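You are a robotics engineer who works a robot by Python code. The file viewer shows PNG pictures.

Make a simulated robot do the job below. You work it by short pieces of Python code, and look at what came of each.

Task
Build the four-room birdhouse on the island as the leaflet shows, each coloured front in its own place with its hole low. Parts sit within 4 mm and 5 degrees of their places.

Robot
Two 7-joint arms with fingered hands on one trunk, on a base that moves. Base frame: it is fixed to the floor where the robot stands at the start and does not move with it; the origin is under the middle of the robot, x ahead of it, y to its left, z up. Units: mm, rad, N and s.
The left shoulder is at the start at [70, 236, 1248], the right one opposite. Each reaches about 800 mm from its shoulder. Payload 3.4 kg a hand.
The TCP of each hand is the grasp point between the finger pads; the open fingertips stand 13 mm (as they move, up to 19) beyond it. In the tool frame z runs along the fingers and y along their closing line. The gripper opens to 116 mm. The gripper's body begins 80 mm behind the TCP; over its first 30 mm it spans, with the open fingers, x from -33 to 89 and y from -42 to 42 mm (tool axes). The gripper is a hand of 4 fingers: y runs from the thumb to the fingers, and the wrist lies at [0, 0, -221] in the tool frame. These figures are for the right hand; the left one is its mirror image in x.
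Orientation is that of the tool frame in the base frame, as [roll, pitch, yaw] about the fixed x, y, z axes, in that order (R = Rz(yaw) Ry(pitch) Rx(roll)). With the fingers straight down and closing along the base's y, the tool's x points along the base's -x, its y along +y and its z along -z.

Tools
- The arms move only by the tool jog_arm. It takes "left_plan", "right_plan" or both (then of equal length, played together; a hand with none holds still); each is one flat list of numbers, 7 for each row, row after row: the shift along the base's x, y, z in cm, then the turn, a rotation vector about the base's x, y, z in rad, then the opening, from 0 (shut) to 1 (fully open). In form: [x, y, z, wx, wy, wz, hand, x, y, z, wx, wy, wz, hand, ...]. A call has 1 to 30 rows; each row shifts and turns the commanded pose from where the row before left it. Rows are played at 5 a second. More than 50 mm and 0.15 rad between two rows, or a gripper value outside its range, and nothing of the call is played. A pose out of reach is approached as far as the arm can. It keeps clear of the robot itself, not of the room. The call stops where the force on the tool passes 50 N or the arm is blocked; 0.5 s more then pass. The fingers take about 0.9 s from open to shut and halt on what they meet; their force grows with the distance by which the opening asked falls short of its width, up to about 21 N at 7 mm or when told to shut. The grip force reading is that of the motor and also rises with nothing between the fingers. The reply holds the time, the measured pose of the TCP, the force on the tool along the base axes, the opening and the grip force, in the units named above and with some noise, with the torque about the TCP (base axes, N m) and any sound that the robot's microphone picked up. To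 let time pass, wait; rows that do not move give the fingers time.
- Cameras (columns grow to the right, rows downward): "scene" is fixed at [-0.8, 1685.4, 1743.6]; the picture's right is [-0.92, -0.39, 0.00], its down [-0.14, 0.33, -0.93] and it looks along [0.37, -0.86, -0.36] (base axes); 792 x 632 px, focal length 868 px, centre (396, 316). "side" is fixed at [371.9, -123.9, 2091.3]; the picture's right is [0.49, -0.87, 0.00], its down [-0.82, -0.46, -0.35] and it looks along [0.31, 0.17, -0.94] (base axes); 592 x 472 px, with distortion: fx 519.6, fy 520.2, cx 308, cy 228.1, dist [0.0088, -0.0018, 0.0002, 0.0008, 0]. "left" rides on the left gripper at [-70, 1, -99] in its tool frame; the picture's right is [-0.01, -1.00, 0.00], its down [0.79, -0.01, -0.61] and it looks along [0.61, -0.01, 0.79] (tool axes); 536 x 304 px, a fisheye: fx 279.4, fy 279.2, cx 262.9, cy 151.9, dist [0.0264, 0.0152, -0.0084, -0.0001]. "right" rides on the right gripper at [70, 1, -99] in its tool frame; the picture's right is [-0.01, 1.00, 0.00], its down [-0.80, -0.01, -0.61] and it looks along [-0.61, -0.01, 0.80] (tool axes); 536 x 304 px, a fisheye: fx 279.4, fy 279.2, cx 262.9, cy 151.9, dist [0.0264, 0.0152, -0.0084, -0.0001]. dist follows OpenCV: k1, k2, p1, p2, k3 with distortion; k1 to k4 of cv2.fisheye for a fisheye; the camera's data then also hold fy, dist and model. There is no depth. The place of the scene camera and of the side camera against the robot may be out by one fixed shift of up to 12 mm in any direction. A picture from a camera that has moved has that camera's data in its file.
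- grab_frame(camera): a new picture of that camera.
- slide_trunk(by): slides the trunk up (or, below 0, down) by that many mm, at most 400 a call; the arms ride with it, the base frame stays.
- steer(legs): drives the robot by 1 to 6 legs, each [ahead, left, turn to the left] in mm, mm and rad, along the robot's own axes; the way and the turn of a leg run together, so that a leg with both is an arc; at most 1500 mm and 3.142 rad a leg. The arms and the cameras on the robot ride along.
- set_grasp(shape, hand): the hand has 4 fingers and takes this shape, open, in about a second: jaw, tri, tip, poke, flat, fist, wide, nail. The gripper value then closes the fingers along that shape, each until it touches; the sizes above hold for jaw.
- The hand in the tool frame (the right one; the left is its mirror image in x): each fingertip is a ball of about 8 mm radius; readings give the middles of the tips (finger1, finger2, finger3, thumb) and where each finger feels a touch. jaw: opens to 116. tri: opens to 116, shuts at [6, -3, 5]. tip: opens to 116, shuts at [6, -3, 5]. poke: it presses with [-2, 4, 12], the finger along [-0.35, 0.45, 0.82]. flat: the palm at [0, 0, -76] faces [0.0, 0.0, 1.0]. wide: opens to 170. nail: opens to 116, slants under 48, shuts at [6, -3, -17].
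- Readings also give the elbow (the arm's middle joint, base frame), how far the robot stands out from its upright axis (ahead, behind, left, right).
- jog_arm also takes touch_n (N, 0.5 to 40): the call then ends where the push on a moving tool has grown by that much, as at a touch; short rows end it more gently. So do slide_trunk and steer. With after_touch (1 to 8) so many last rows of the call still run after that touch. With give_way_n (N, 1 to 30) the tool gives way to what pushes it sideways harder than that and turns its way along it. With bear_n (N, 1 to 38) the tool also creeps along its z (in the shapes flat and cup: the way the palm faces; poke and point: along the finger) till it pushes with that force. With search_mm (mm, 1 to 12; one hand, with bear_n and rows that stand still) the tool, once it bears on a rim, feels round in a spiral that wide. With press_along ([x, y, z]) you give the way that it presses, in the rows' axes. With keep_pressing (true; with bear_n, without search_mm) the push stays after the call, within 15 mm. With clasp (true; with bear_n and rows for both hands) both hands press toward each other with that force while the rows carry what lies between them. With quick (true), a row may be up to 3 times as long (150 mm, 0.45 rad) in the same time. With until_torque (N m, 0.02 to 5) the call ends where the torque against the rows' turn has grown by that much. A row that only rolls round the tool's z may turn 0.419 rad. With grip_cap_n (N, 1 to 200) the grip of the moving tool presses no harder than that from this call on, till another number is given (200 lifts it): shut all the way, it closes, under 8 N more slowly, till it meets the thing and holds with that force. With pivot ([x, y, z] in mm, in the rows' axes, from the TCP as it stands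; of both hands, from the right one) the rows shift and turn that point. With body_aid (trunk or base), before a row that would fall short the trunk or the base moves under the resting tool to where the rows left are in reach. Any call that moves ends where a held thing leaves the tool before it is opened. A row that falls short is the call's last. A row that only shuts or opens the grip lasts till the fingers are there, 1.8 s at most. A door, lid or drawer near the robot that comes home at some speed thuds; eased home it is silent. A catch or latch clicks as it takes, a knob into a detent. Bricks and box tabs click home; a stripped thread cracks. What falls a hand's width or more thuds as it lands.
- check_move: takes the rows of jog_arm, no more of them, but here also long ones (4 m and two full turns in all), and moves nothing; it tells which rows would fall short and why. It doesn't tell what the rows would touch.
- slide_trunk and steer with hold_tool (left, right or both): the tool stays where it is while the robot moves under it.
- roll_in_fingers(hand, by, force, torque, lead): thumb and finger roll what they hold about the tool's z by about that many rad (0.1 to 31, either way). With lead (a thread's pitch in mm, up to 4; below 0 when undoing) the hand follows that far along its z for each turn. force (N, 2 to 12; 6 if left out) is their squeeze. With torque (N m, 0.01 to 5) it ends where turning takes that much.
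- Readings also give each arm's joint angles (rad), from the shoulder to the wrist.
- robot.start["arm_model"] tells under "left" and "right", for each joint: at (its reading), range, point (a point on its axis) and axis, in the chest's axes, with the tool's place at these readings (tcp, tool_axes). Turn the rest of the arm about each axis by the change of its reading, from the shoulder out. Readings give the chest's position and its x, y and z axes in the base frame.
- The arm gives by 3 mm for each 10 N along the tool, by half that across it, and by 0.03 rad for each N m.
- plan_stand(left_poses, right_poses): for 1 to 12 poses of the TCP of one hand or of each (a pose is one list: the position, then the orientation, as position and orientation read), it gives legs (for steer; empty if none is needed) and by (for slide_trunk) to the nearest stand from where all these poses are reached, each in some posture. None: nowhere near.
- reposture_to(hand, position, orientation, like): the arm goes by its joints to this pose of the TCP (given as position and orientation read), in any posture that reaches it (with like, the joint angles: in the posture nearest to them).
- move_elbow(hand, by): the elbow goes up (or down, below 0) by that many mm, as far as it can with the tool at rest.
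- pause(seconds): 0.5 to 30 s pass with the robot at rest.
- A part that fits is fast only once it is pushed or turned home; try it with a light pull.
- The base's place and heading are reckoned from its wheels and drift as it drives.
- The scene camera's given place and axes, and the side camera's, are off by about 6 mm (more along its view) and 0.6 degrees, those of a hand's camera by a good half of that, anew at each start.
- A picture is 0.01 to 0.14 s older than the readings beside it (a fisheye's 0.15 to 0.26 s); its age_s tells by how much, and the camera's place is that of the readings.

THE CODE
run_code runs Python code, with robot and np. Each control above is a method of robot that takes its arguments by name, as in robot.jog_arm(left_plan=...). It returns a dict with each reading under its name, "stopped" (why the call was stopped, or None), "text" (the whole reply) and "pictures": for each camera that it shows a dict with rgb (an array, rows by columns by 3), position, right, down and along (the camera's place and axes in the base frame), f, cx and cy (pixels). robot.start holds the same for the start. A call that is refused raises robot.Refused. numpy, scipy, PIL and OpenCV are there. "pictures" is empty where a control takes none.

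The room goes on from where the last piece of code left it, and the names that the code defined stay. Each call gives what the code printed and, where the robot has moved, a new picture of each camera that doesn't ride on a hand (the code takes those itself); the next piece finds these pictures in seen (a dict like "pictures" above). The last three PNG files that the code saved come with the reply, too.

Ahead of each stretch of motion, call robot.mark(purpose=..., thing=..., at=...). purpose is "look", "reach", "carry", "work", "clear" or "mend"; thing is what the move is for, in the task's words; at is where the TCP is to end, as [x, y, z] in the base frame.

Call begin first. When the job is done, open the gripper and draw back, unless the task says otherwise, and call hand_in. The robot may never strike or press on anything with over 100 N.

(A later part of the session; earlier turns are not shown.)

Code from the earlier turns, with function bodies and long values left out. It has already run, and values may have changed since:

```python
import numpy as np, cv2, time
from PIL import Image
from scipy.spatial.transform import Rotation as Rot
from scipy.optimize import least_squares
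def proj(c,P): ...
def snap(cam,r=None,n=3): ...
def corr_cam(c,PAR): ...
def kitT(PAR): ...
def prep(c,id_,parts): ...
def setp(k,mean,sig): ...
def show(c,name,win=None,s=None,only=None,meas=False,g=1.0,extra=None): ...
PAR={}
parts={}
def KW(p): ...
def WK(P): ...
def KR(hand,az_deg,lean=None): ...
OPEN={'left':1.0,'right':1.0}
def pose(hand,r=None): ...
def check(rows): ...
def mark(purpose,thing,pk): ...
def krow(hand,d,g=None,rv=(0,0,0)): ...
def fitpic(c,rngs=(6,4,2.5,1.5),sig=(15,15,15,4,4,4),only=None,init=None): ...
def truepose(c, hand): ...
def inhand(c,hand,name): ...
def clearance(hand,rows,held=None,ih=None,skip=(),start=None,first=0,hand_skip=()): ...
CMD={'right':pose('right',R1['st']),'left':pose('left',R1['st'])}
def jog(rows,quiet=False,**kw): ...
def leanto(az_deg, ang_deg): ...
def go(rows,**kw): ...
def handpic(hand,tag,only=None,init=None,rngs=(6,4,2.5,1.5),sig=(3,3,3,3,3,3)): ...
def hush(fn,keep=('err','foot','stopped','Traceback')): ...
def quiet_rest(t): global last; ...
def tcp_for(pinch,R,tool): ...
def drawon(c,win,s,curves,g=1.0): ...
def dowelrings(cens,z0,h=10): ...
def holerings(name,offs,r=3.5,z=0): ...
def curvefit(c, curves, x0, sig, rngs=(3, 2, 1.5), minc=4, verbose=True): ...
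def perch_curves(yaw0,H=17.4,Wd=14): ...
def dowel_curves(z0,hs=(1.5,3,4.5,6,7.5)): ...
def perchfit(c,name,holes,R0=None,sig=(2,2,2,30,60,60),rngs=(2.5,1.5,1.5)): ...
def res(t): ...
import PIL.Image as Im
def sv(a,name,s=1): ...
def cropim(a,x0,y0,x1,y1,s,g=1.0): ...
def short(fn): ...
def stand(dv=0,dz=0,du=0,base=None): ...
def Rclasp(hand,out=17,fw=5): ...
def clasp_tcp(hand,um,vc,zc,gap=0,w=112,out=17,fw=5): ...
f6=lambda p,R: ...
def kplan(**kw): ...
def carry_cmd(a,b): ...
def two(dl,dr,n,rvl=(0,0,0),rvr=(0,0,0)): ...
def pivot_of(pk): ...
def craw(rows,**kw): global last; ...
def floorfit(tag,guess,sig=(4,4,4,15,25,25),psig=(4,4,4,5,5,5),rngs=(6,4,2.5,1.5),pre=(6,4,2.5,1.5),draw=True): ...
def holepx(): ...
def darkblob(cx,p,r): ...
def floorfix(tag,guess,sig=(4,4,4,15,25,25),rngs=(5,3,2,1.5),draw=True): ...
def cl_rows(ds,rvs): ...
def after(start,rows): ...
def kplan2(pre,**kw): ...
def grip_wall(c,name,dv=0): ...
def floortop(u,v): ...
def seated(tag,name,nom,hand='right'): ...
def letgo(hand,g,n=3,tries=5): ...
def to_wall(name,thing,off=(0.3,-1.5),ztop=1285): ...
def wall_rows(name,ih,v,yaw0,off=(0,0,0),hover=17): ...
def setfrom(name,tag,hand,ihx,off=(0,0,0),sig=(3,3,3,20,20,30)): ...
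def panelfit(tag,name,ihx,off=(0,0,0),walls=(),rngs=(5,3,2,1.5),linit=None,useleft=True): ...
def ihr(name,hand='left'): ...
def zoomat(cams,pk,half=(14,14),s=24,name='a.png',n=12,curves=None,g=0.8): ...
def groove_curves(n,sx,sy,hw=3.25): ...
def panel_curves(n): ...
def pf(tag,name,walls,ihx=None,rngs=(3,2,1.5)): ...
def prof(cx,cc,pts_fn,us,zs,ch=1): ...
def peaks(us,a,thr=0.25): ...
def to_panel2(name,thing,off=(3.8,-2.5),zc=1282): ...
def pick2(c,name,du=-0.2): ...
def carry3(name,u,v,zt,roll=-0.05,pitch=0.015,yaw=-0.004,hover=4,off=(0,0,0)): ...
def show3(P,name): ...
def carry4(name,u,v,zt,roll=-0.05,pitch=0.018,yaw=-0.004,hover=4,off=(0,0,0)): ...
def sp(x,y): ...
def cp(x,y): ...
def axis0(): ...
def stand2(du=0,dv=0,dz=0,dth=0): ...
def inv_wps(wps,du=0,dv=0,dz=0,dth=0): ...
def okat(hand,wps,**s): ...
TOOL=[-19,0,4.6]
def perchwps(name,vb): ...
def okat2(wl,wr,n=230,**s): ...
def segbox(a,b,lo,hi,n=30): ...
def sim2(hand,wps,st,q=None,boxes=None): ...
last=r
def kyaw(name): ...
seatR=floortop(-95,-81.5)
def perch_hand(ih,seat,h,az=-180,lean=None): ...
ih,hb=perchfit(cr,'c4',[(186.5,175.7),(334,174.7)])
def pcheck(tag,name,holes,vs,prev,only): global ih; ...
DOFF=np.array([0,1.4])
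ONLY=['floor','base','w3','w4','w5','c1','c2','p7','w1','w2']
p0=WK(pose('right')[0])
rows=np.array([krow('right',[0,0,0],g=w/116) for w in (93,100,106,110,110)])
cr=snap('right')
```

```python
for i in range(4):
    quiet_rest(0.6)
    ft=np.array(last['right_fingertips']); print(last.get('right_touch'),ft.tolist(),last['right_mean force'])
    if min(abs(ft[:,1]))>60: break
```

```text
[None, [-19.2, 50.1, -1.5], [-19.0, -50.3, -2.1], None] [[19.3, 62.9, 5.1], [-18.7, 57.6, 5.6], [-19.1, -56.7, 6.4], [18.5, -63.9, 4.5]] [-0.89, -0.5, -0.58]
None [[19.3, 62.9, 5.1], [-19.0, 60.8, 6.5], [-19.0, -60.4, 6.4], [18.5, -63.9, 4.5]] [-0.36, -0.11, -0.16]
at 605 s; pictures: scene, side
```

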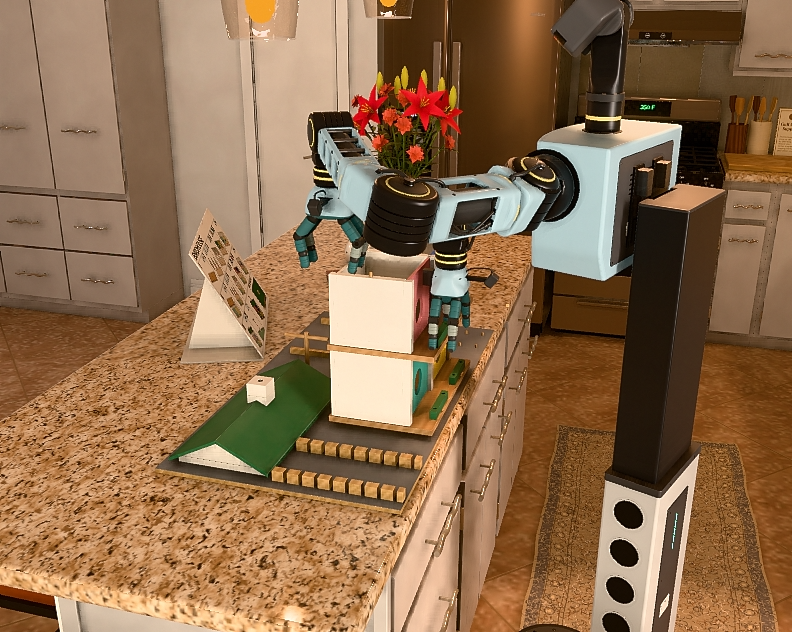

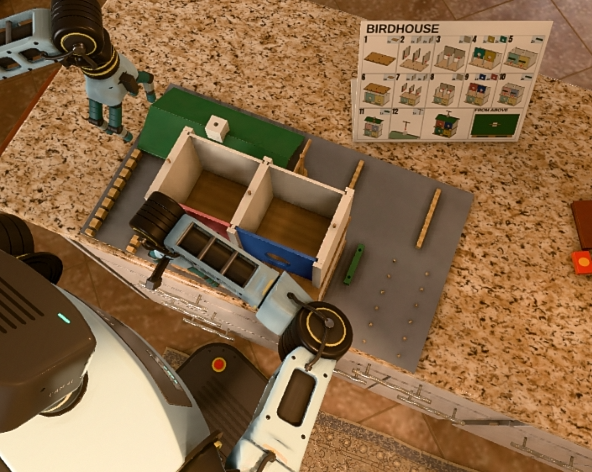

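```python
cr=snap('right'); prep(cr,'ri157',parts)
fitpic(cr,rngs=(3,2,1.5),sig=(4,4,3,4,4,6),only=ONLY,init=PAR['pic_ri156'])
_,hb=perchfit(cr,'c4',[(188,171),(332.5,170)])
print('above seat',(hb[:,2]-[floortop(-95,116.5)[2],floortop(-95,46.5)[2]]).round(2))
show(cr,'a.png',(110,90,420,220),4.5,g=0.8)
y3,t3=kyaw('c3'); Ra=KR('right',-90+y3,leanto(90,5))
print((kitT(PAR)[0].T@Ra).round(3))
a3=tcp_for([t3[0],t3[1],t3[2]-4],Ra,TOOL); print(a3)
OFFR=np.array([-2.2,-0.8,0.3])
pc=WK(CMD['right'][0])
W=[(pc+[0,0,26],CMD['right'][1],110/116),([-130,20,1156],KR('right',-180)),([-140,-190,1156],KR('right',-176)),([-65,-275,1115],KR('right',-136,leanto(90,3))),(a3-OFFR+[-12,-22,100],KR('right',-97,leanto(90,5))),(a3-OFFR+[0,-2,28],Ra)]
rows=kplan(right=W); print(rows['right'].shape); print(np.round(rows['right'][:3],2))
print(clearance('right',rows['right']))
print(check(rows)[:100])
Rb=KR('right',-180,leanto(0,5)); b3=tcp_for([-96,-81.5,1111.7],Rb,TOOL)
print(okat('right',[w[:2] for w in W]+[(a3,Ra),([-65,-275,1125],KR('right',-138,leanto(45,5))),([-140,-190,1158],Rb),(b3+[0,0,20],Rb),(b3,Rb)]))
sim2('right',[w[:2] for w in W]+[(a3,Ra)],last)
```

```text
res [('ri157', 453, 0.29)]
ri157 [-1.94 -5.76  4.59  0.44 -1.27 -3.7 ] [0.71 1.15 0.5  0.37 0.15 0.21]
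holes [[187.4, 171.1], [332.6, 170.1]] start [ -95.5   83.7 1117.7    1.3   -5.7    4.5]
fit [ -94.52   83.71 1116.98   -2.69  -14.05   91.59] sd [ 0.16  0.17  0.18 10.07 11.35  5.36] n 69 rms px 0.40
holes below [[-96.04, 118.46, 1099.16], [-96.18, 48.47, 1100.16]]
in hand [[-0.003, -0.996, -0.085], [-1.0, 0.003, 0.003], [-0.003, 0.085, -0.996]] [-20.16  -0.18   1.02]
above seat [0.11 0.86]
[[ 0.006 -1.     0.   ]
 [-0.996 -0.006  0.087]
 [-0.087 -0.001 -0.996]]
[  61.094 -231.381  943.677]
(21, 7)
[[-0.03 -0.19  1.97  0.    0.    0.    0.95]
 [-0.63 -3.62  1.4   0.   -0.    0.    0.95]
 [-0.32 -3.97  0.49  0.   -0.    0.01  0.95]]
[('hand-p7', 1.2, 0), ('hand-c4', 4.9, 0), ('hand-floor', 6.6, 20), ('hand-w3', 11.0, 20), ('hand-w0', 13.0, 20), ('hand-c3', 15.8, 20), ('hand-w1', 23.7, 2), ('hand-w2', 24.1, 0)]
every row is in reach
right fingertips at the last pose, as now bent (base frame): [[672.0, -112.0, 
every row is in reach | right fingertips at the last pose, as now bent (base frame): [[510.0, 104.0, 1107.0], [548.0, 107.0, 1109.0], [563.0, -13.0, 1111.0], [526.0, -21.0, 1108.0]]
   [-112.0, 82.0, 1143.0] q [1.06, -0.19, -1.46, 1.67, -2.06, 1.81, 2.99] err 0.0 el [-183.0, -209.0, 1307.0] wr [-112.0, 82.0, 1364.0] d 431 clr 120
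   [-130, 20, 1156] q [1.04, 0.02, -1.4, 1.93, -2.04, 1.88, 3.0] err 0.0 el [-196.0, -267.0, 1297.0] wr [-130.0, 20.0, 1377.0] d 376 clr 134
   [-140, -190, 1156] q [1.0, 0.79, -1.22, 2.29, -1.91, 1.77, 2.53] err 0.0 el [-318.0, -433.0, 1328.0] wr [-140.0, -190.0, 1377.0] d 293 clr 150
   [-65, -275, 1115] q [1.04, 0.85, -1.25, 1.9, -1.88, 1.56, 1.43] err 0.0 el [-327.0, -442.0, 1339.0] wr [-65.0, -287.0, 1336.0] d 384 clr 144
   [51.0, -253.0, 1043.0] q [1.1, 0.4, -1.36, 1.18, -1.89, 1.39, 0.51] err 0.0 el [-234.0, -363.0, 1319.0] wr [51.0, -272.0, 1264.0] d 512 clr 102
   [63.0, -233.0, 971.0] q [1.03, 0.21, -1.4, 0.86, -1.92, 1.24, 0.28] err 0.0 el [-217.0, -315.0, 1295.0] wr [63.0, -252.0, 1192.0] d 549 clr 81
   [61.0, -231.0, 944.0] q [0.99, 0.15, -1.41, 0.74, -1.92, 1.18, 0.22] err 0.0 el [-214.0, -298.0, 1286.0] wr [61.0, -251.0, 1164.0] d 559 clr 80
at 605 s; pictures: scene, side, a.png
```

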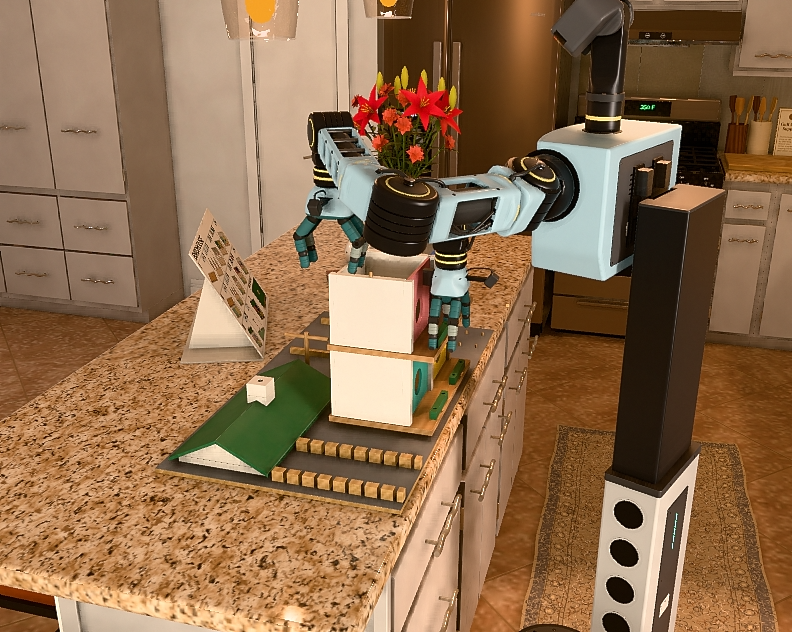

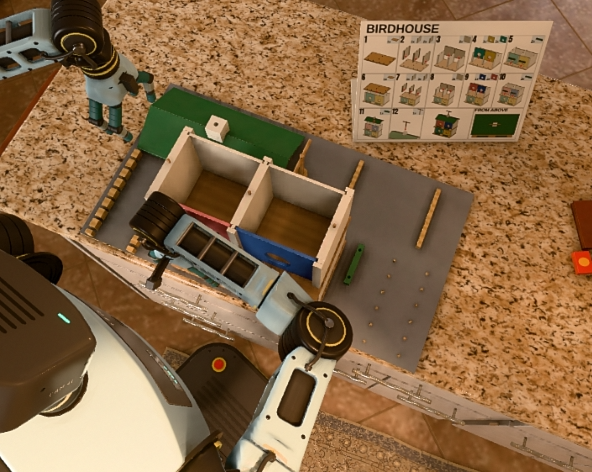

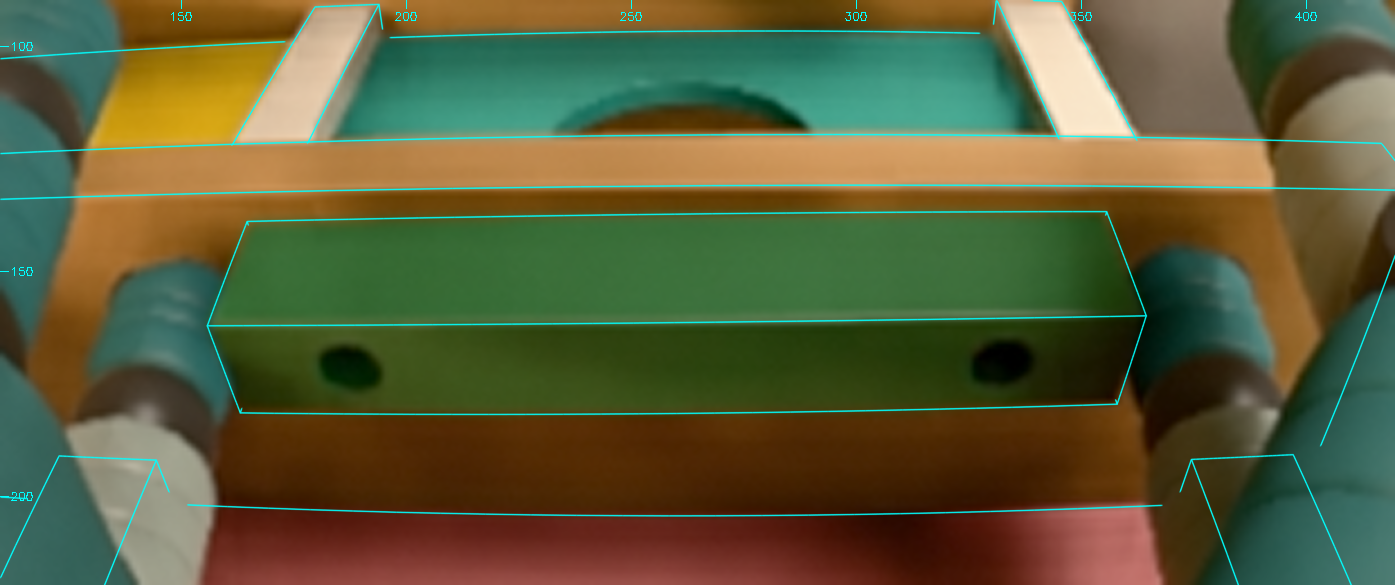

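```python
mark('work','green perch',WK(pose('right')[0])+[-2.5,0,13])
rows=np.array([krow('right',[0,0,10]),krow('right',[0,0,10]),krow('right',[-1.5,0,1],g=88/116),krow('right',[-1.2,0,0],g=66/116),krow('right',[0,0,0],g=66/116)])
r=jog({'right':rows})
p0=WK(pose('right')[0])
r=jog({'right':np.array([krow('right',[0,0,-2.2])]*6)},touch_n=4); quiet_rest(0.5)
print((WK(pose('right')[0])-p0).round(2),last['right_mean force'],last.get('right_touch'),last['right_fingertips'])
cr=snap('right'); cropim(cr['rgb'],110,90,420,220,4.5,0.8).save('a.png')
```

```text
t 606.5 stopped None
right kit [-113.95   83.06 1139.3 ] az -179.88 z-axis [-0.008, -0.0096, -0.9999] F [-1.1 -0.5  0.2] T [-0.02 -0.02  0.01] w 61.1 gf 0.1 q [1.079, -0.194, -1.485, 1.669, -2.04, 1.791, 3.0]
  | right_fingertips: [[19.1, 37.5, 4.7], [-18.9, 39.4, 4.6], [-18.4, -38.6, 4.9], [19.9, -39.4, 4.6]]
  | right joints allow a turn about the tool's z of: [0.175, -6.109]
t 608.1 stopped stopped in row 5 (right hand): the force on the tool changed by as much as was asked; the commanded pose now lies on the row's line, as far along as the tool got
right kit [-114.41   82.61 1133.8 ] az -179.88 z-axis [-0.008, -0.0086, -0.9999] F [-1.5 -0.4  1.2] T [ 0.07 -0.01 -0.03] w 65.3 gf 0.1 q [1.073, -0.192, -1.497, 1.663, -2.049, 1.778, 2.997]
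  | right_fingertips: [[19.2, 41.4, 5.3], [-19.1, 40.8, 4.6], [-19.1, -40.7, 5.6], [19.4, -40.9, 4.9]]
  | right_touch: [-, [-21.8, 45.0, 13.1], -, -]
  | right joints allow a turn about the tool's z of: [0.175, -6.109]
  | stopped in row 5 (right hand): the force on the tool changed by as much as was asked; the commanded pose now lies on the row's line, as far along as the tool got
[-0.88 -0.6  -5.4 ] [0.01, 0.07, 0.65] [None, [-21.7, 45.6, 12.9], None, None] [[19.2, 41.4, 5.3], [-19.1, 40.8, 4.6], [-19.1, -40.7, 5.6], [19.4, -40.9, 4.9]]
at 609 s; pictures: scene, side, a.png
```

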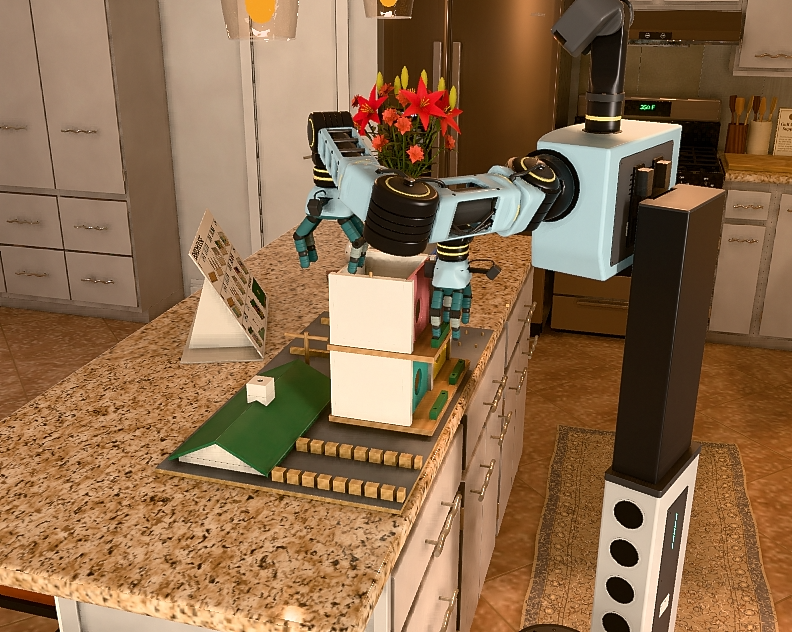

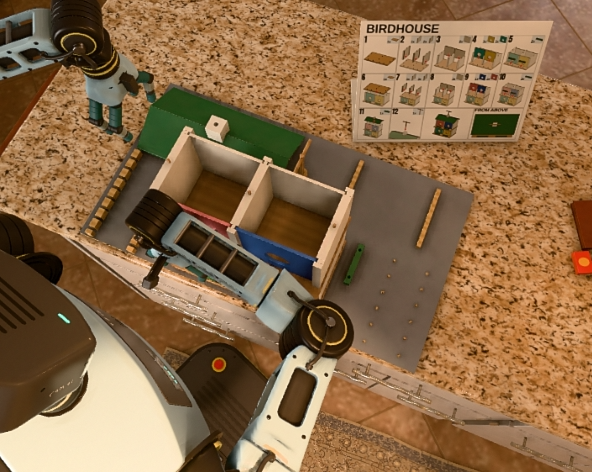

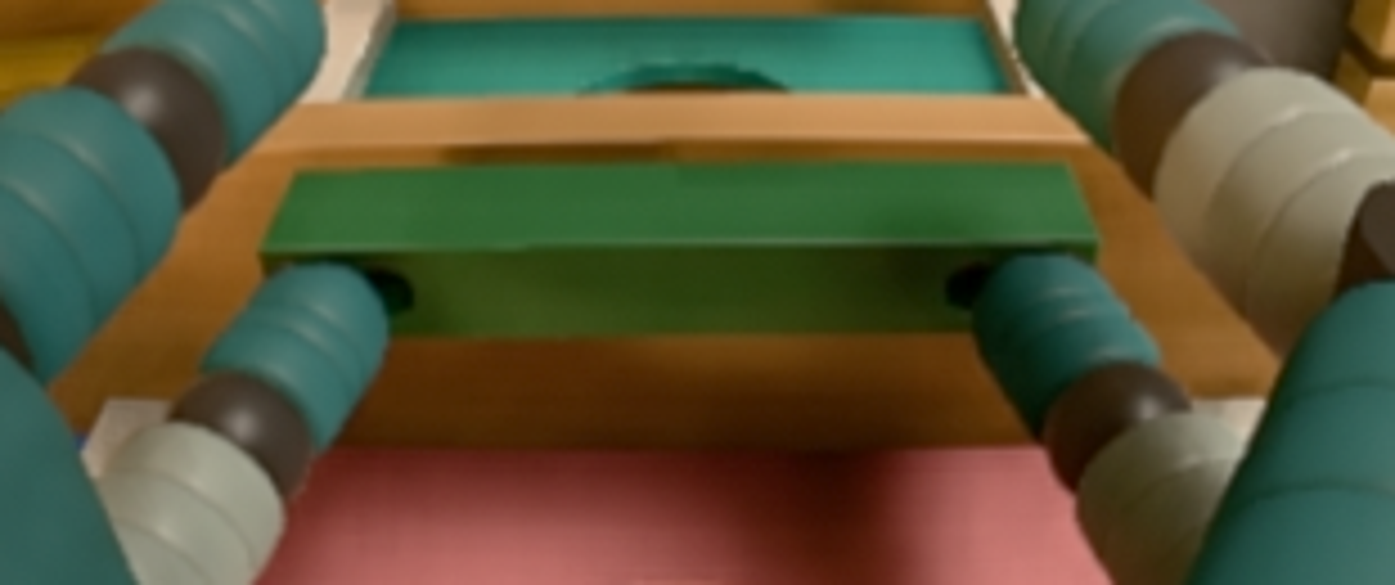

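```python
prep(cr,'ri158',parts)
fitpic(cr,rngs=(4,3,2,1.5),sig=(4,4,3,4,4,6),only=ONLY,init=PAR['pic_ri157'])
pt,Rt=truepose(cr,'right'); print('true',WK(pt).round(2), 'off',(WK(pt)-WK(pose('right')[0])).round(2))
x0=PAR[parts['c4']['pose']].copy(); print(x0)
x=curvefit(cr,perch_curves(-np.pi/2),x0,(3,3,3,30,60,100),(5,3,2,1.5))
setp('c4_ri158',x,(1,1,1,5,5,5)); parts['c4']=dict(parts['c4'],pose='c4_ri158'); cr['parts']['c4']=parts['c4']
show(cr,'a.png',(110,90,420,220),4.5,g=0.8)
c2=snap('scene'); prep(c2,'sc158',parts); show(c2,'b.png',(410,300,480,370),14,only=['floor','c4','w2'])
```

```text
res [('ri158', 368, 0.27)]
ri158 [-2.21 -1.03  2.64 -0.77 -3.53 -1.33] [0.87 1.52 0.7  0.52 0.19 0.29]
true [-118.24   81.6  1132.99] off [-3.42 -0.86 -0.91]
[ -94.519   83.71  1116.981   -2.694  -14.051   91.586]
fit [ -98.62   81.53 1120.35  148.42  166.44  129.66] sd [ 0.33  0.13  0.43  9.53 11.34  7.81] n 53 rms px 0.63
at 609 s; pictures: a.png, b.png
```

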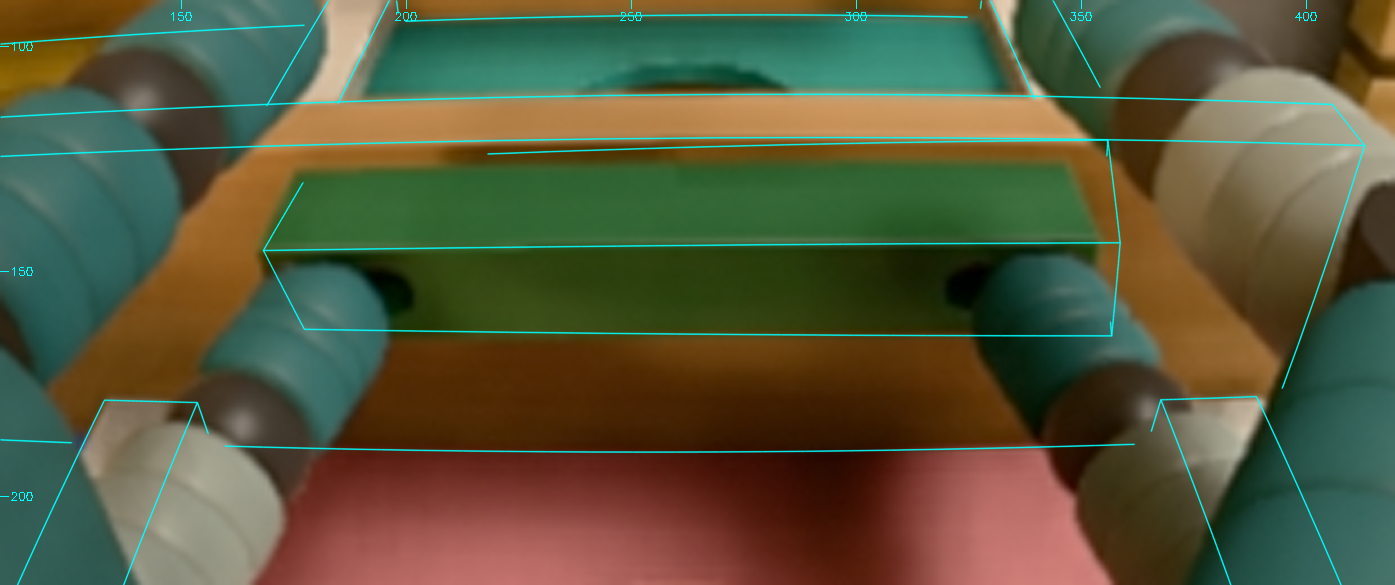

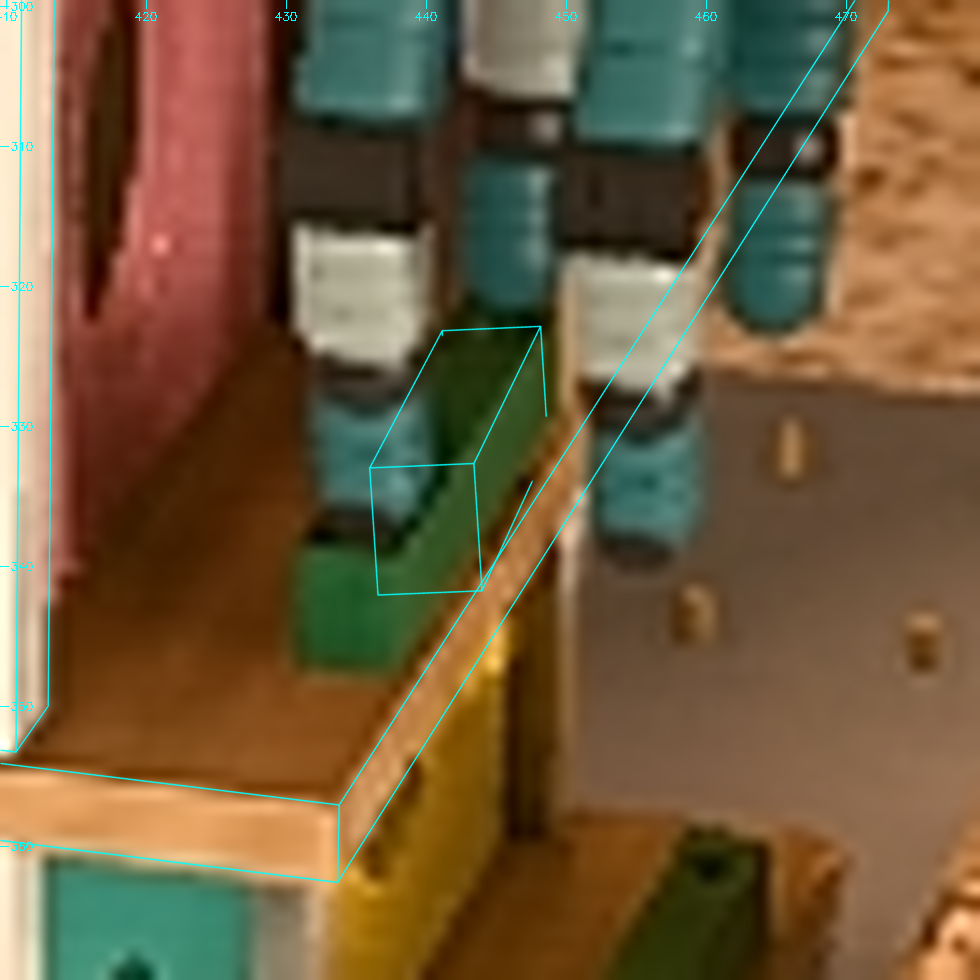

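```python
def perch_pts(x):
    R=Rot.from_rotvec(np.array([x[4],x[5],x[3]])/1000).as_matrix()
    L=np.array([[-7,-50,-17.4],[-7,50,-17.4],[-7,-50,0],[-7,50,0],[7,-30,0],[7,30,0]])
    return np.array([KW(x[:3]+R@p) for p in L])
cc=corr_cam(cr,PAR)
obs=np.array([(296,171),(1066,163),(263,251),(1098,242),(420,336),(950,333)])/4.5+[110,90]-0.5
def res(x):
    e=np.array(proj(cc,perch_pts(x))).reshape(-1,2)-obs
    return np.r_[e[:4].ravel(),e[4:,1]]
s=least_squares(res,[-96,82,1117,0,0,0],x_scale=[1,1,1,10,10,10]); print(s.x.round(2),s.fun.round(2))
print('seated would be',res(np.array([-96.1,82.0,1116.6,0,0,0])).round(1))
x=curvefit(cr,perch_curves(-np.pi/2),s.x,(1,1,1,10,20,30),(1.5,1.2))
setp('c4_ri158',x,(1,1,1,5,5,5))
show(cr,'a.png',(110,90,420,220),4.5,g=0.8)
c2['parts']['c4']=parts['c4']; show(c2,'b.png',(410,300,480,370),14,only=['floor','c4','w2'])
```

```text
[ -94.01   83.   1114.57    1.12   -6.65   23.32] [ 0.32 -0.24 -0.29 -0.26 -0.17 -0.13  0.14  0.05  0.42  0.14]
seated would be [-2.3 -1.3 -0.4 -0.6 -3.5 -1.7  0.1 -0.7 -0.2  0.1]
fit [ -93.91   83.41 1114.44    2.5    -6.27   25.75] sd [0.23 0.14 0.31 6.97 9.61 5.76] n 60 rms px 0.40
at 609 s; pictures: a.png, b.png
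```

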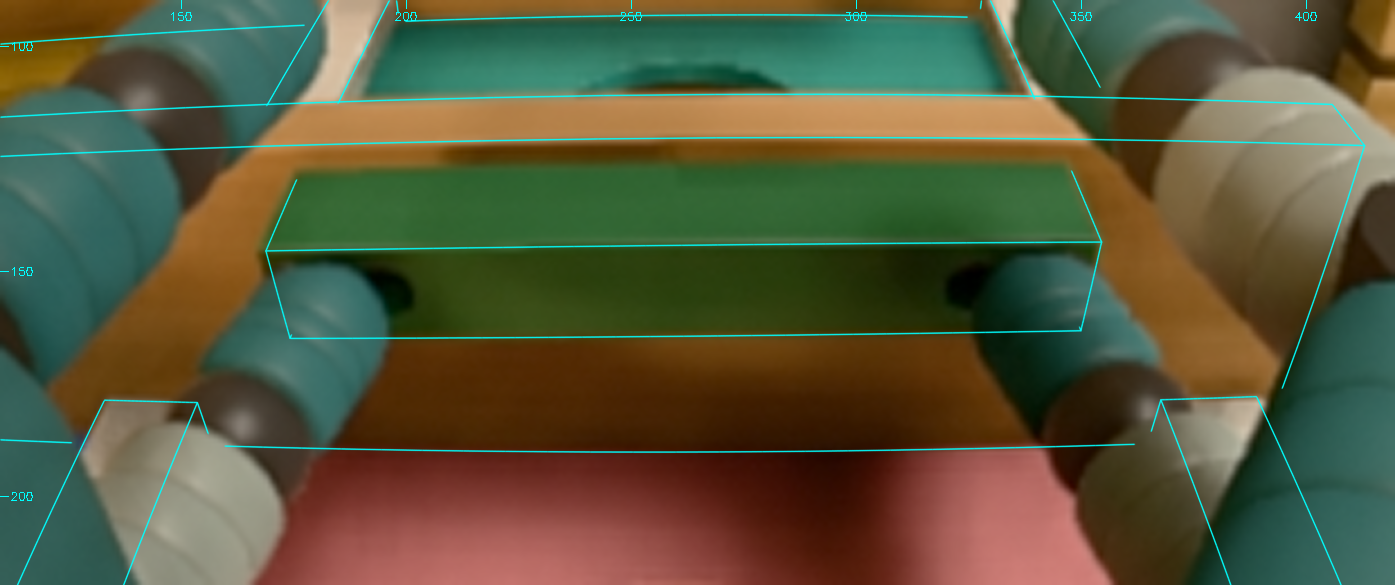

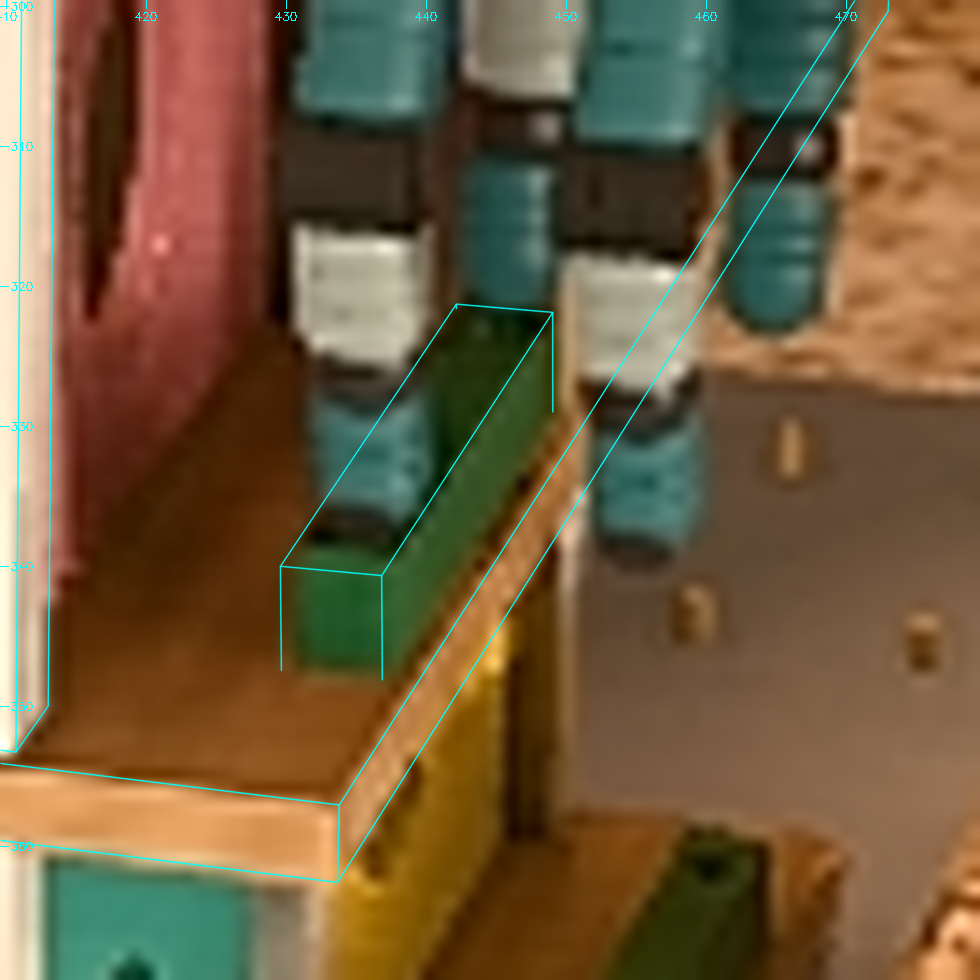

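```python
setp('c4_seat',np.array([-96.1,82.3,1116.6,0,0,0]),(0.5,0.5,0.5,5,5,5)); parts['c4']=dict(parts['c4'],pose='c4_seat')
pc=WK(CMD['right'][0]); print(pc)
W=[(pc+[-2,-2,14],CMD['right'][1],70/116),([-130,20,1158],KR('right',-180),85/116),([-140,-190,1156],KR('right',-176),110/116),([-65,-275,1115],KR('right',-136,leanto(90,3))),(a3-OFFR+[-12,-22,100],KR('right',-97,leanto(90,5))),(a3-OFFR+[0,-2,28],Ra)]
rows=kplan(right=W); print(rows['right'].shape); print(np.round(rows['right'][:3],2))
print(clearance('right',rows['right']))
mark('reach','green perch',a3)
go(rows); quiet_rest(0.5)
cr=handpic('right','159',only=['floor','base','w3','w4','w5','c3'],rngs=(5,3,2,1.5),sig=(4,4,3,4,4,6),init=PAR['pic_ri152'])
show(cr,'a.png')
```

```text
[-114.272   81.994 1133.8  ]
(20, 7)
[[-0.27 -1.17  1.46  0.   -0.    0.    0.62]
 [-0.42 -4.08  0.74  0.   -0.    0.    0.71]
 [ 0.06 -4.16  0.19  0.   -0.    0.01  0.76]]
[('hand-floor', 8.3, 19), ('hand-c4', 8.6, 0), ('hand-p7', 11.6, 0), ('hand-w3', 12.8, 19), ('hand-w0', 14.4, 19), ('hand-c3', 17.4, 19)]
t 613.1 stopped None
right kit [  63.42 -231.28  971.  ] az -89.06 z-axis [0.0083, 0.0801, -0.9968] F [ 0.   1.  -0.4] T [ 0.01 -0.02  0.01] w 110.9 gf 0.1 q [1.037, 0.23, -1.435, 0.892, -1.913, 1.218, 0.295]
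  | right_fingertips: [[19.1, 63.3, 5.2], [-18.8, 62.1, 4.5], [-19.5, -63.8, 5.0], [19.6, -62.4, 5.5]]
  | right joints allow a turn about the tool's z of: [2.793, -3.316]
res [('ri159', 159, 0.14)]
ri159 [ 3.11 -6.76  0.83  3.41 -0.26 -2.07] [3.31 1.9  0.88 0.39 0.57 0.25]
true [  60.77 -232.75  972.  ] az -89.34 [ 0.015  0.077 -0.997] offset [-2.61 -1.88  1.1 ]
at 614 s; pictures: scene, side, a.png
```

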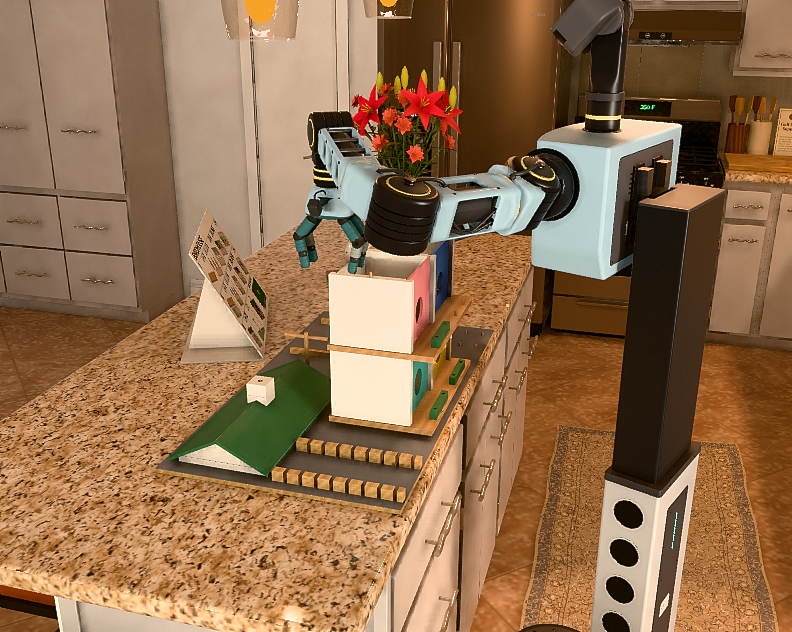

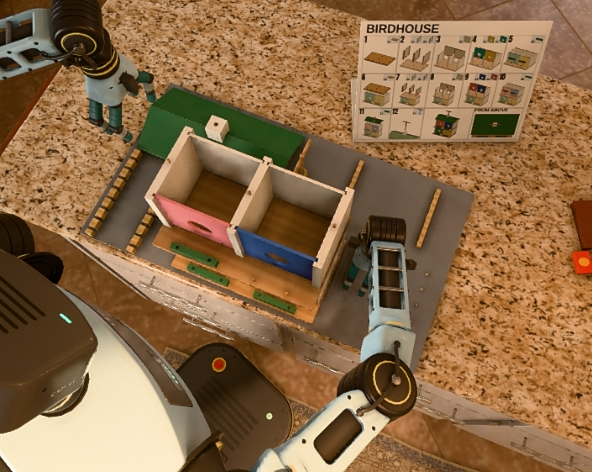

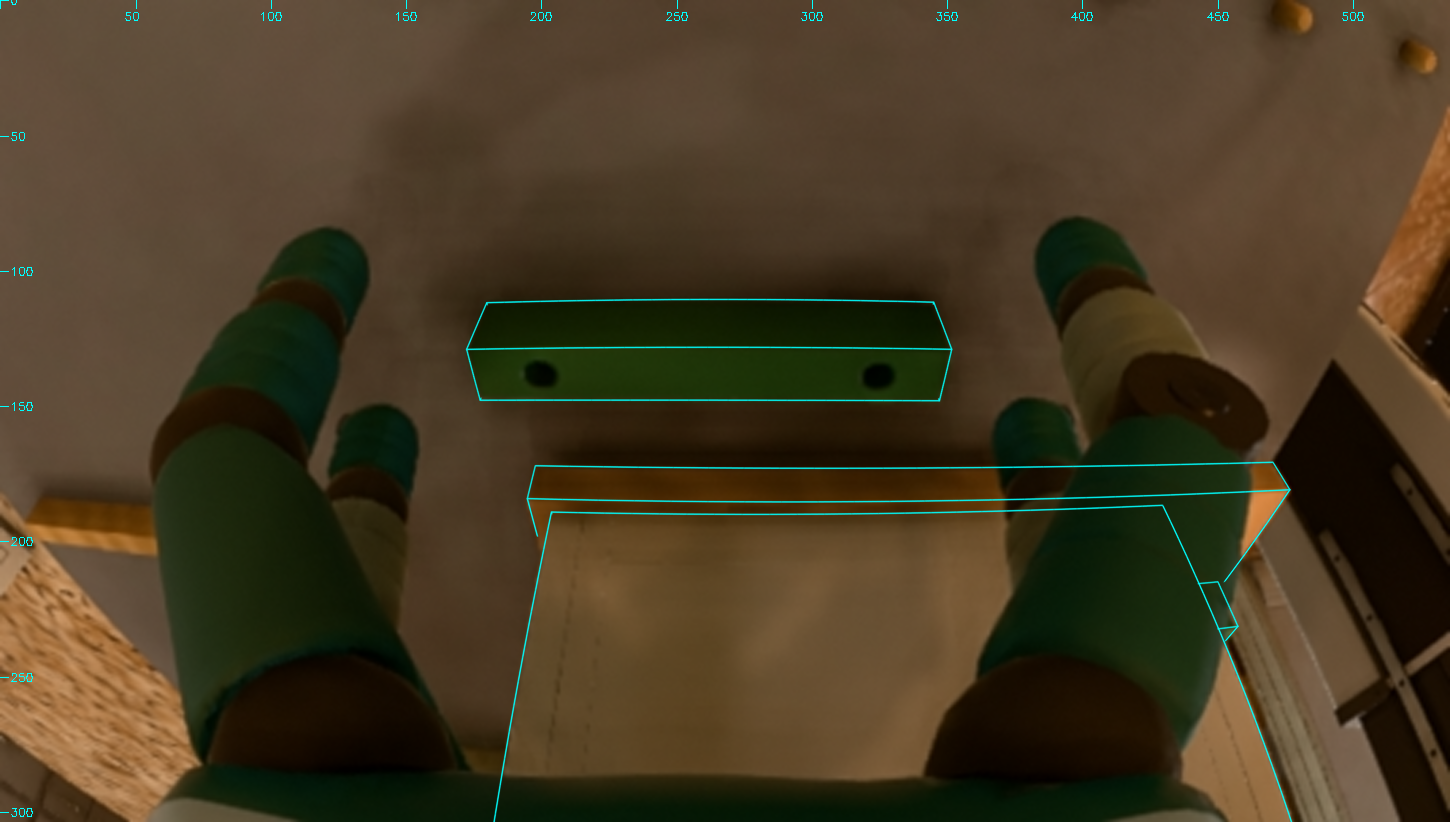

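```python
d=np.array([0.2,1.4,-26.5])
r=jog({'right':np.array([krow('right',d/5)]*5)},touch_n=3)
print(last.get('right_touch'))
if last['stopped'] is None:
    r=jog({'right':np.array([krow('right',[0,0,0],g=w/116) for w in (105,100,95,90,86,86)])}); quiet_rest(0.5)
    print(last.get('right_touch'),last['right_fingertips'],last['right_mean force'])
cr=snap('right'); cropim(cr['rgb'],110,90,420,220,4.5,0.6).save('a.png')
```

```text
t 615.2 stopped None
right kit [  65.29 -231.7   943.6 ] az -89.18 z-axis [0.0084, 0.08, -0.9968] F [ 0.2  0.3 -0.2] T [ 0.02  0.05 -0.02] w 110.9 gf 0.0 q [1.005, 0.155, -1.44, 0.742, -1.909, 1.159, 0.227]
  | right_fingertips: [[19.1, 63.3, 5.2], [-18.8, 62.1, 4.5], [-19.5, -63.8, 5.0], [19.6, -62.4, 5.5]]
  | right joints allow a turn about the tool's z of: [2.793, -3.142]
None
t 617.7 stopped stopped in row 6 (right hand): the held thing left the tool; the commanded pose is now the measured one
right kit [  65.5  -231.62  947.7 ] az -89.29 z-axis [-0.0003, 0.0719, -0.9974] F [-2.5 -0.2  7.2] T [-0.   -0.01 -0.01] w 84.9 gf 0.1 q [1.016, 0.145, -1.442, 0.731, -1.908, 1.176, 0.229]
  | right_fingertips: [[19.4, 57.1, 2.0], [-19.6, 55.9, 2.5], [-18.1, -56.4, 2.2], [19.2, -51.0, 5.0]]
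  | right_touch: [-, [-17.4, 50.3, -0.4], [-18.7, -50.1, -0.7], -]
  | right joints allow a turn about the tool's z of: [2.793, -3.142]
  | stopped in row 6 (right hand): the held thing left the tool; the commanded pose is now the measured one
[None, [-18.6, 50.2, 0.8], [-19.3, -49.9, 0.2], None] [[18.4, 52.5, 3.9], [-19.3, 56.2, 3.2], [-19.2, -55.9, 3.1], [19.2, -51.0, 5.0]] [-0.33, -0.21, -0.24]
at 618 s; pictures: scene, side, a.png
```

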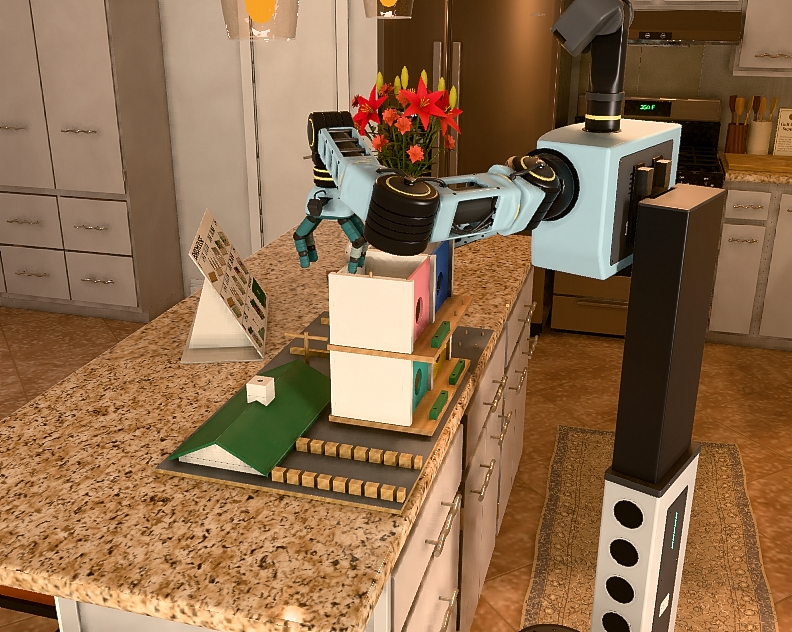

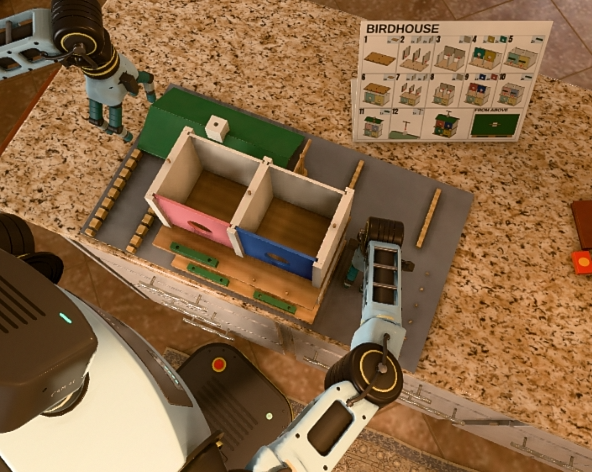

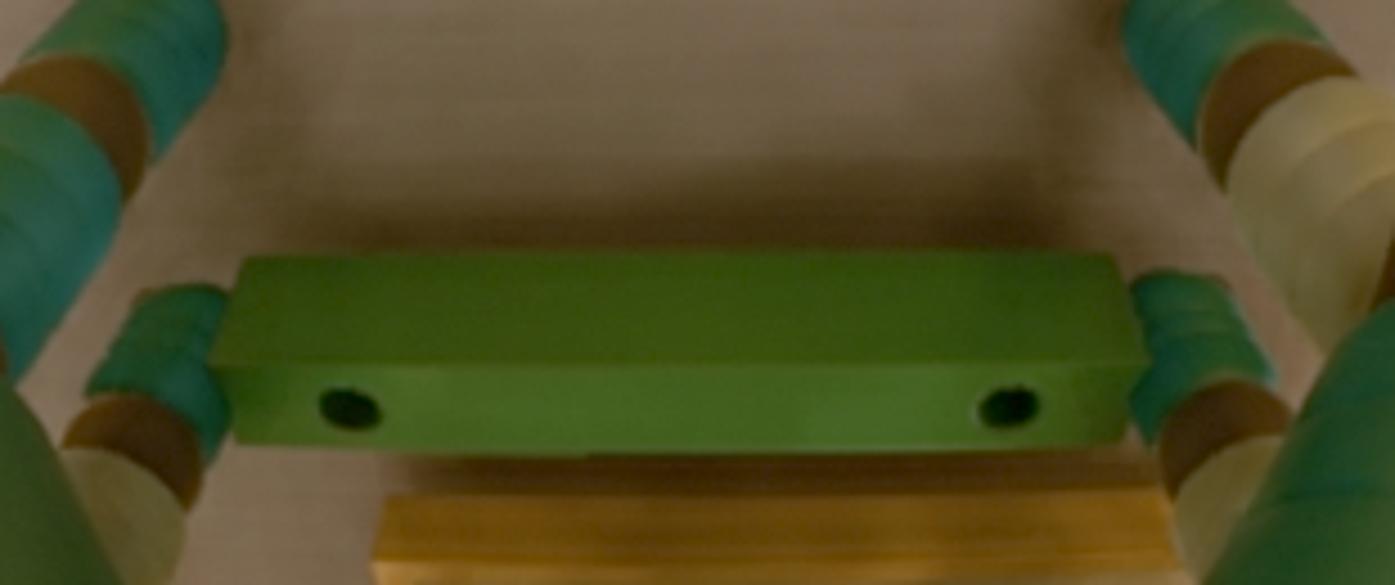

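```python
prep(cr,'ri160',parts)
fitpic(cr,rngs=(4,3,2,1.5),sig=(3,3,2,3,3,3),only=['floor','base','w3','w4','w5'],init=PAR['pic_ri159'])
pt,Rt=truepose(cr,'right'); print('true',WK(pt).round(2), 'off',(WK(pt)-WK(pose('right')[0])).round(2))
def cornerfit(c,obs,x0,yaw0):
    cc=corr_cam(c,PAR)
    # obs: front-bottom L,R ; front-top L,R ; rear-top L,R ; holes L,R  (as seen in the picture)
    L=np.array([[-7,-50,-17.4],[-7,50,-17.4],[-7,-50,0],[-7,50,0],[7,-50,0],[7,50,0],[0,-35,0],[0,35,0]])
    Rz=Rot.from_euler('z',yaw0+np.pi/2).as_matrix()
    def res(x):
        R=Rot.from_rotvec(np.array([x[4],x[5],x[3]])/1000).as_matrix()@Rz
        return (np.array(proj(cc,np.array([KW(x[:3]+R@p) for p in L]))).reshape(-1,2)-obs).ravel()
    s=least_squares(res,x0,x_scale=[1,1,1,10,10,10]); print('corners',s.x.round(2),'max',abs(s.fun).max().round(2)); return s.x
obs=np.array([(243,257),(1115,253),(211,365),(1149,360),(234,444),(1126,440),(350,409),(1009,407)])/4.5+[110,90]-0.5
x=cornerfit(cr,obs,[61,-212,948,0,0,0],0)
x=curvefit(cr,perch_curves(0),x,(1,1,1,10,30,30),(2,1.5))
setp('c3_ri160',x,(1,1,1,5,5,5)); parts['c3']=dict(parts['c3'],pose='c3_ri160'); cr['parts']['c3']=parts['c3']
ih=inhand(cr,'right','c3'); print(ih)
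show(cr,'a.png',(110,90,420,220),4.5,g=0.6)
print(OPEN, WK(CMD['right'][0]),WK(pose('right')[0]))
```

```text
res [('ri160', 59, 0.18)]
ri160 [ 0.92  0.02  0.21  1.83 -0.41 -2.25] [2.82 2.7  1.08 0.58 0.48 0.4 ]
true [  63.78 -233.42  948.84] off [-1.83 -1.89  1.34]
corners [  63.98 -210.97  952.52   -0.19  -16.04   -5.68] max 1.27
fit [  64.04 -211.43  953.13    1.    -11.82   -2.98] sd [0.12 0.14 0.14 7.23 4.87 6.79] n 68 rms px 0.31
(array([[ 0.012, -0.996, -0.085],
       [-1.   , -0.012,  0.001],
       [-0.002,  0.085, -0.996]]), array([-22.244,  -0.559,  -2.677]))
{'left': 0.603448275862069, 'right': 0.7413793103448276} [  63.494 -231.181  944.877] [  65.61  -231.535  947.5  ]
at 618 s; pictures: a.png
```

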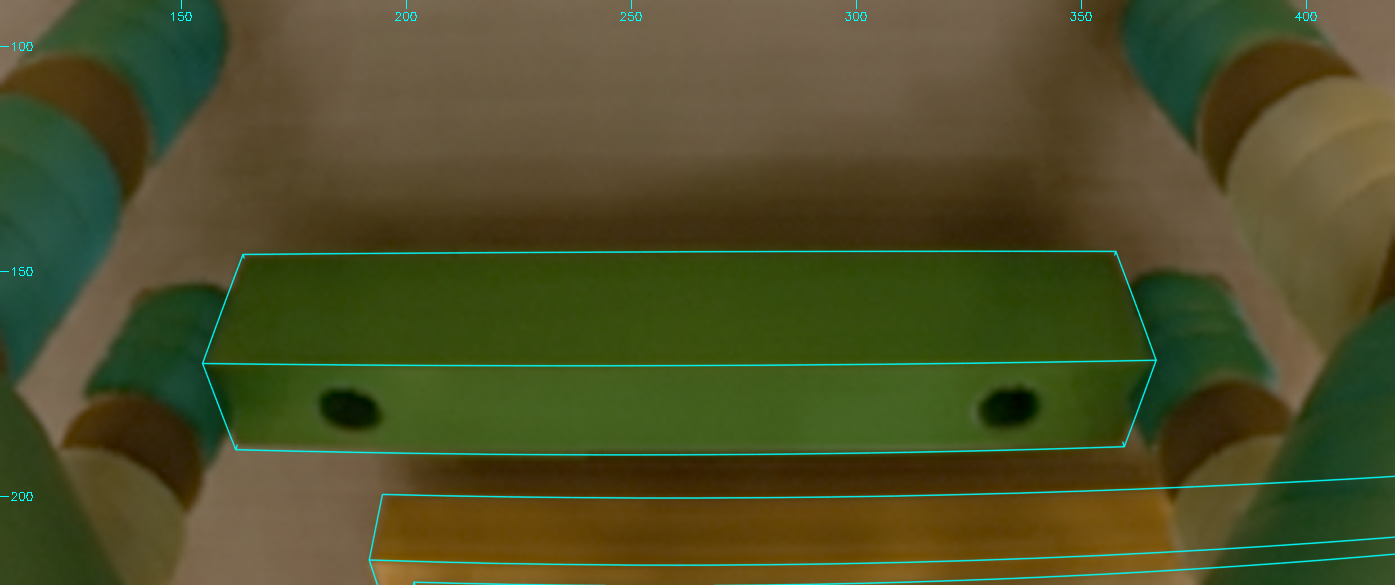

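```python
CMD['right']=pose('right')
OFFP=np.array([-3.4,0.0,-0.3])
hk,Rh=perch_hand(ih,seatR+[0.3,1.0,0],15,lean=leanto(0,4.9)); hk=hk-OFFP; print(hk.round(1),(kitT(PAR)[0].T@Rh).round(3))
pc=WK(CMD['right'][0])
W=[(pc+[0,-10,40],CMD['right'][1]),([35,-262,1050],KR('right',-100,leanto(80,5))),([-65,-272,1122],KR('right',-138,leanto(42,5))),([-135,-195,1152],KR('right',-175,leanto(5,5))),(hk+[-4,-14,14],Rh),(hk,Rh)]
rows=kplan(right=W); print(rows['right'].shape)
cl_=clearance('right',rows['right'],held='c3',ih=ih); print(cl_)
t=check(rows); print(t[:200])
if 'every row is in reach' in t and min(x[1] for x in cl_)>3:
    mark('carry','green perch',hk)
    go(rows); quiet_rest(0.5)
    print(last['right_touch'],WK(np.array(last['right_elbow'])).round(0))
    cr=snap('right'); Im.fromarray(cr['rgb'].astype('uint8')).resize((1340,760),Im.LANCZOS).save('a.png')
```

```text
[-114.4  -80.1 1127.9] [[-0.996 -0.012  0.085]
 [-0.012  1.    -0.   ]
 [-0.085 -0.001 -0.996]]
(17, 7)
[('hand-floor', 12.3, 0), ('hand-w3', 13.1, 0), ('held-floor', 15.3, 16), ('hand-p5', 15.7, 16), ('hand-w0', 19.6, 0)]
every row is in reach
right fingertips at the last pose, as now bent (base frame): [[512.0, 94.0, 1122.0], [549.0, 103.0, 1126.0], [563.0, -8.0, 1126.0], [525.0, -8.0, 1121.0]]
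t 622.3 stopped None
right kit [-116.69  -80.63 1129.2 ] az -179.53 z-axis [0.0839, -0.0009, -0.9965] F [-0.1 -0.1  0.4] T [ 0.03 -0.02 -0.01] w 87.4 gf 0.0 q [1.004, 0.407, -1.389, 2.145, -2.129, 1.768, 2.82]
  | right_fingertips: [[18.7, 50.8, 4.6], [-19.2, 54.6, 4.0], [-19.0, -54.8, 3.8], [19.2, -51.0, 5.0]]
  | right_touch: [-, [-19.2, 49.3, 1.3], [-19.6, -50.2, 1.6], -]
  | right joints allow a turn about the tool's z of: [0.349, -5.934]
[None, [-18.4, 50.4, 2.4], [-18.8, -49.9, 1.5], None] [-249. -360. 1297.]
at 623 s; pictures: scene, side, a.png
```

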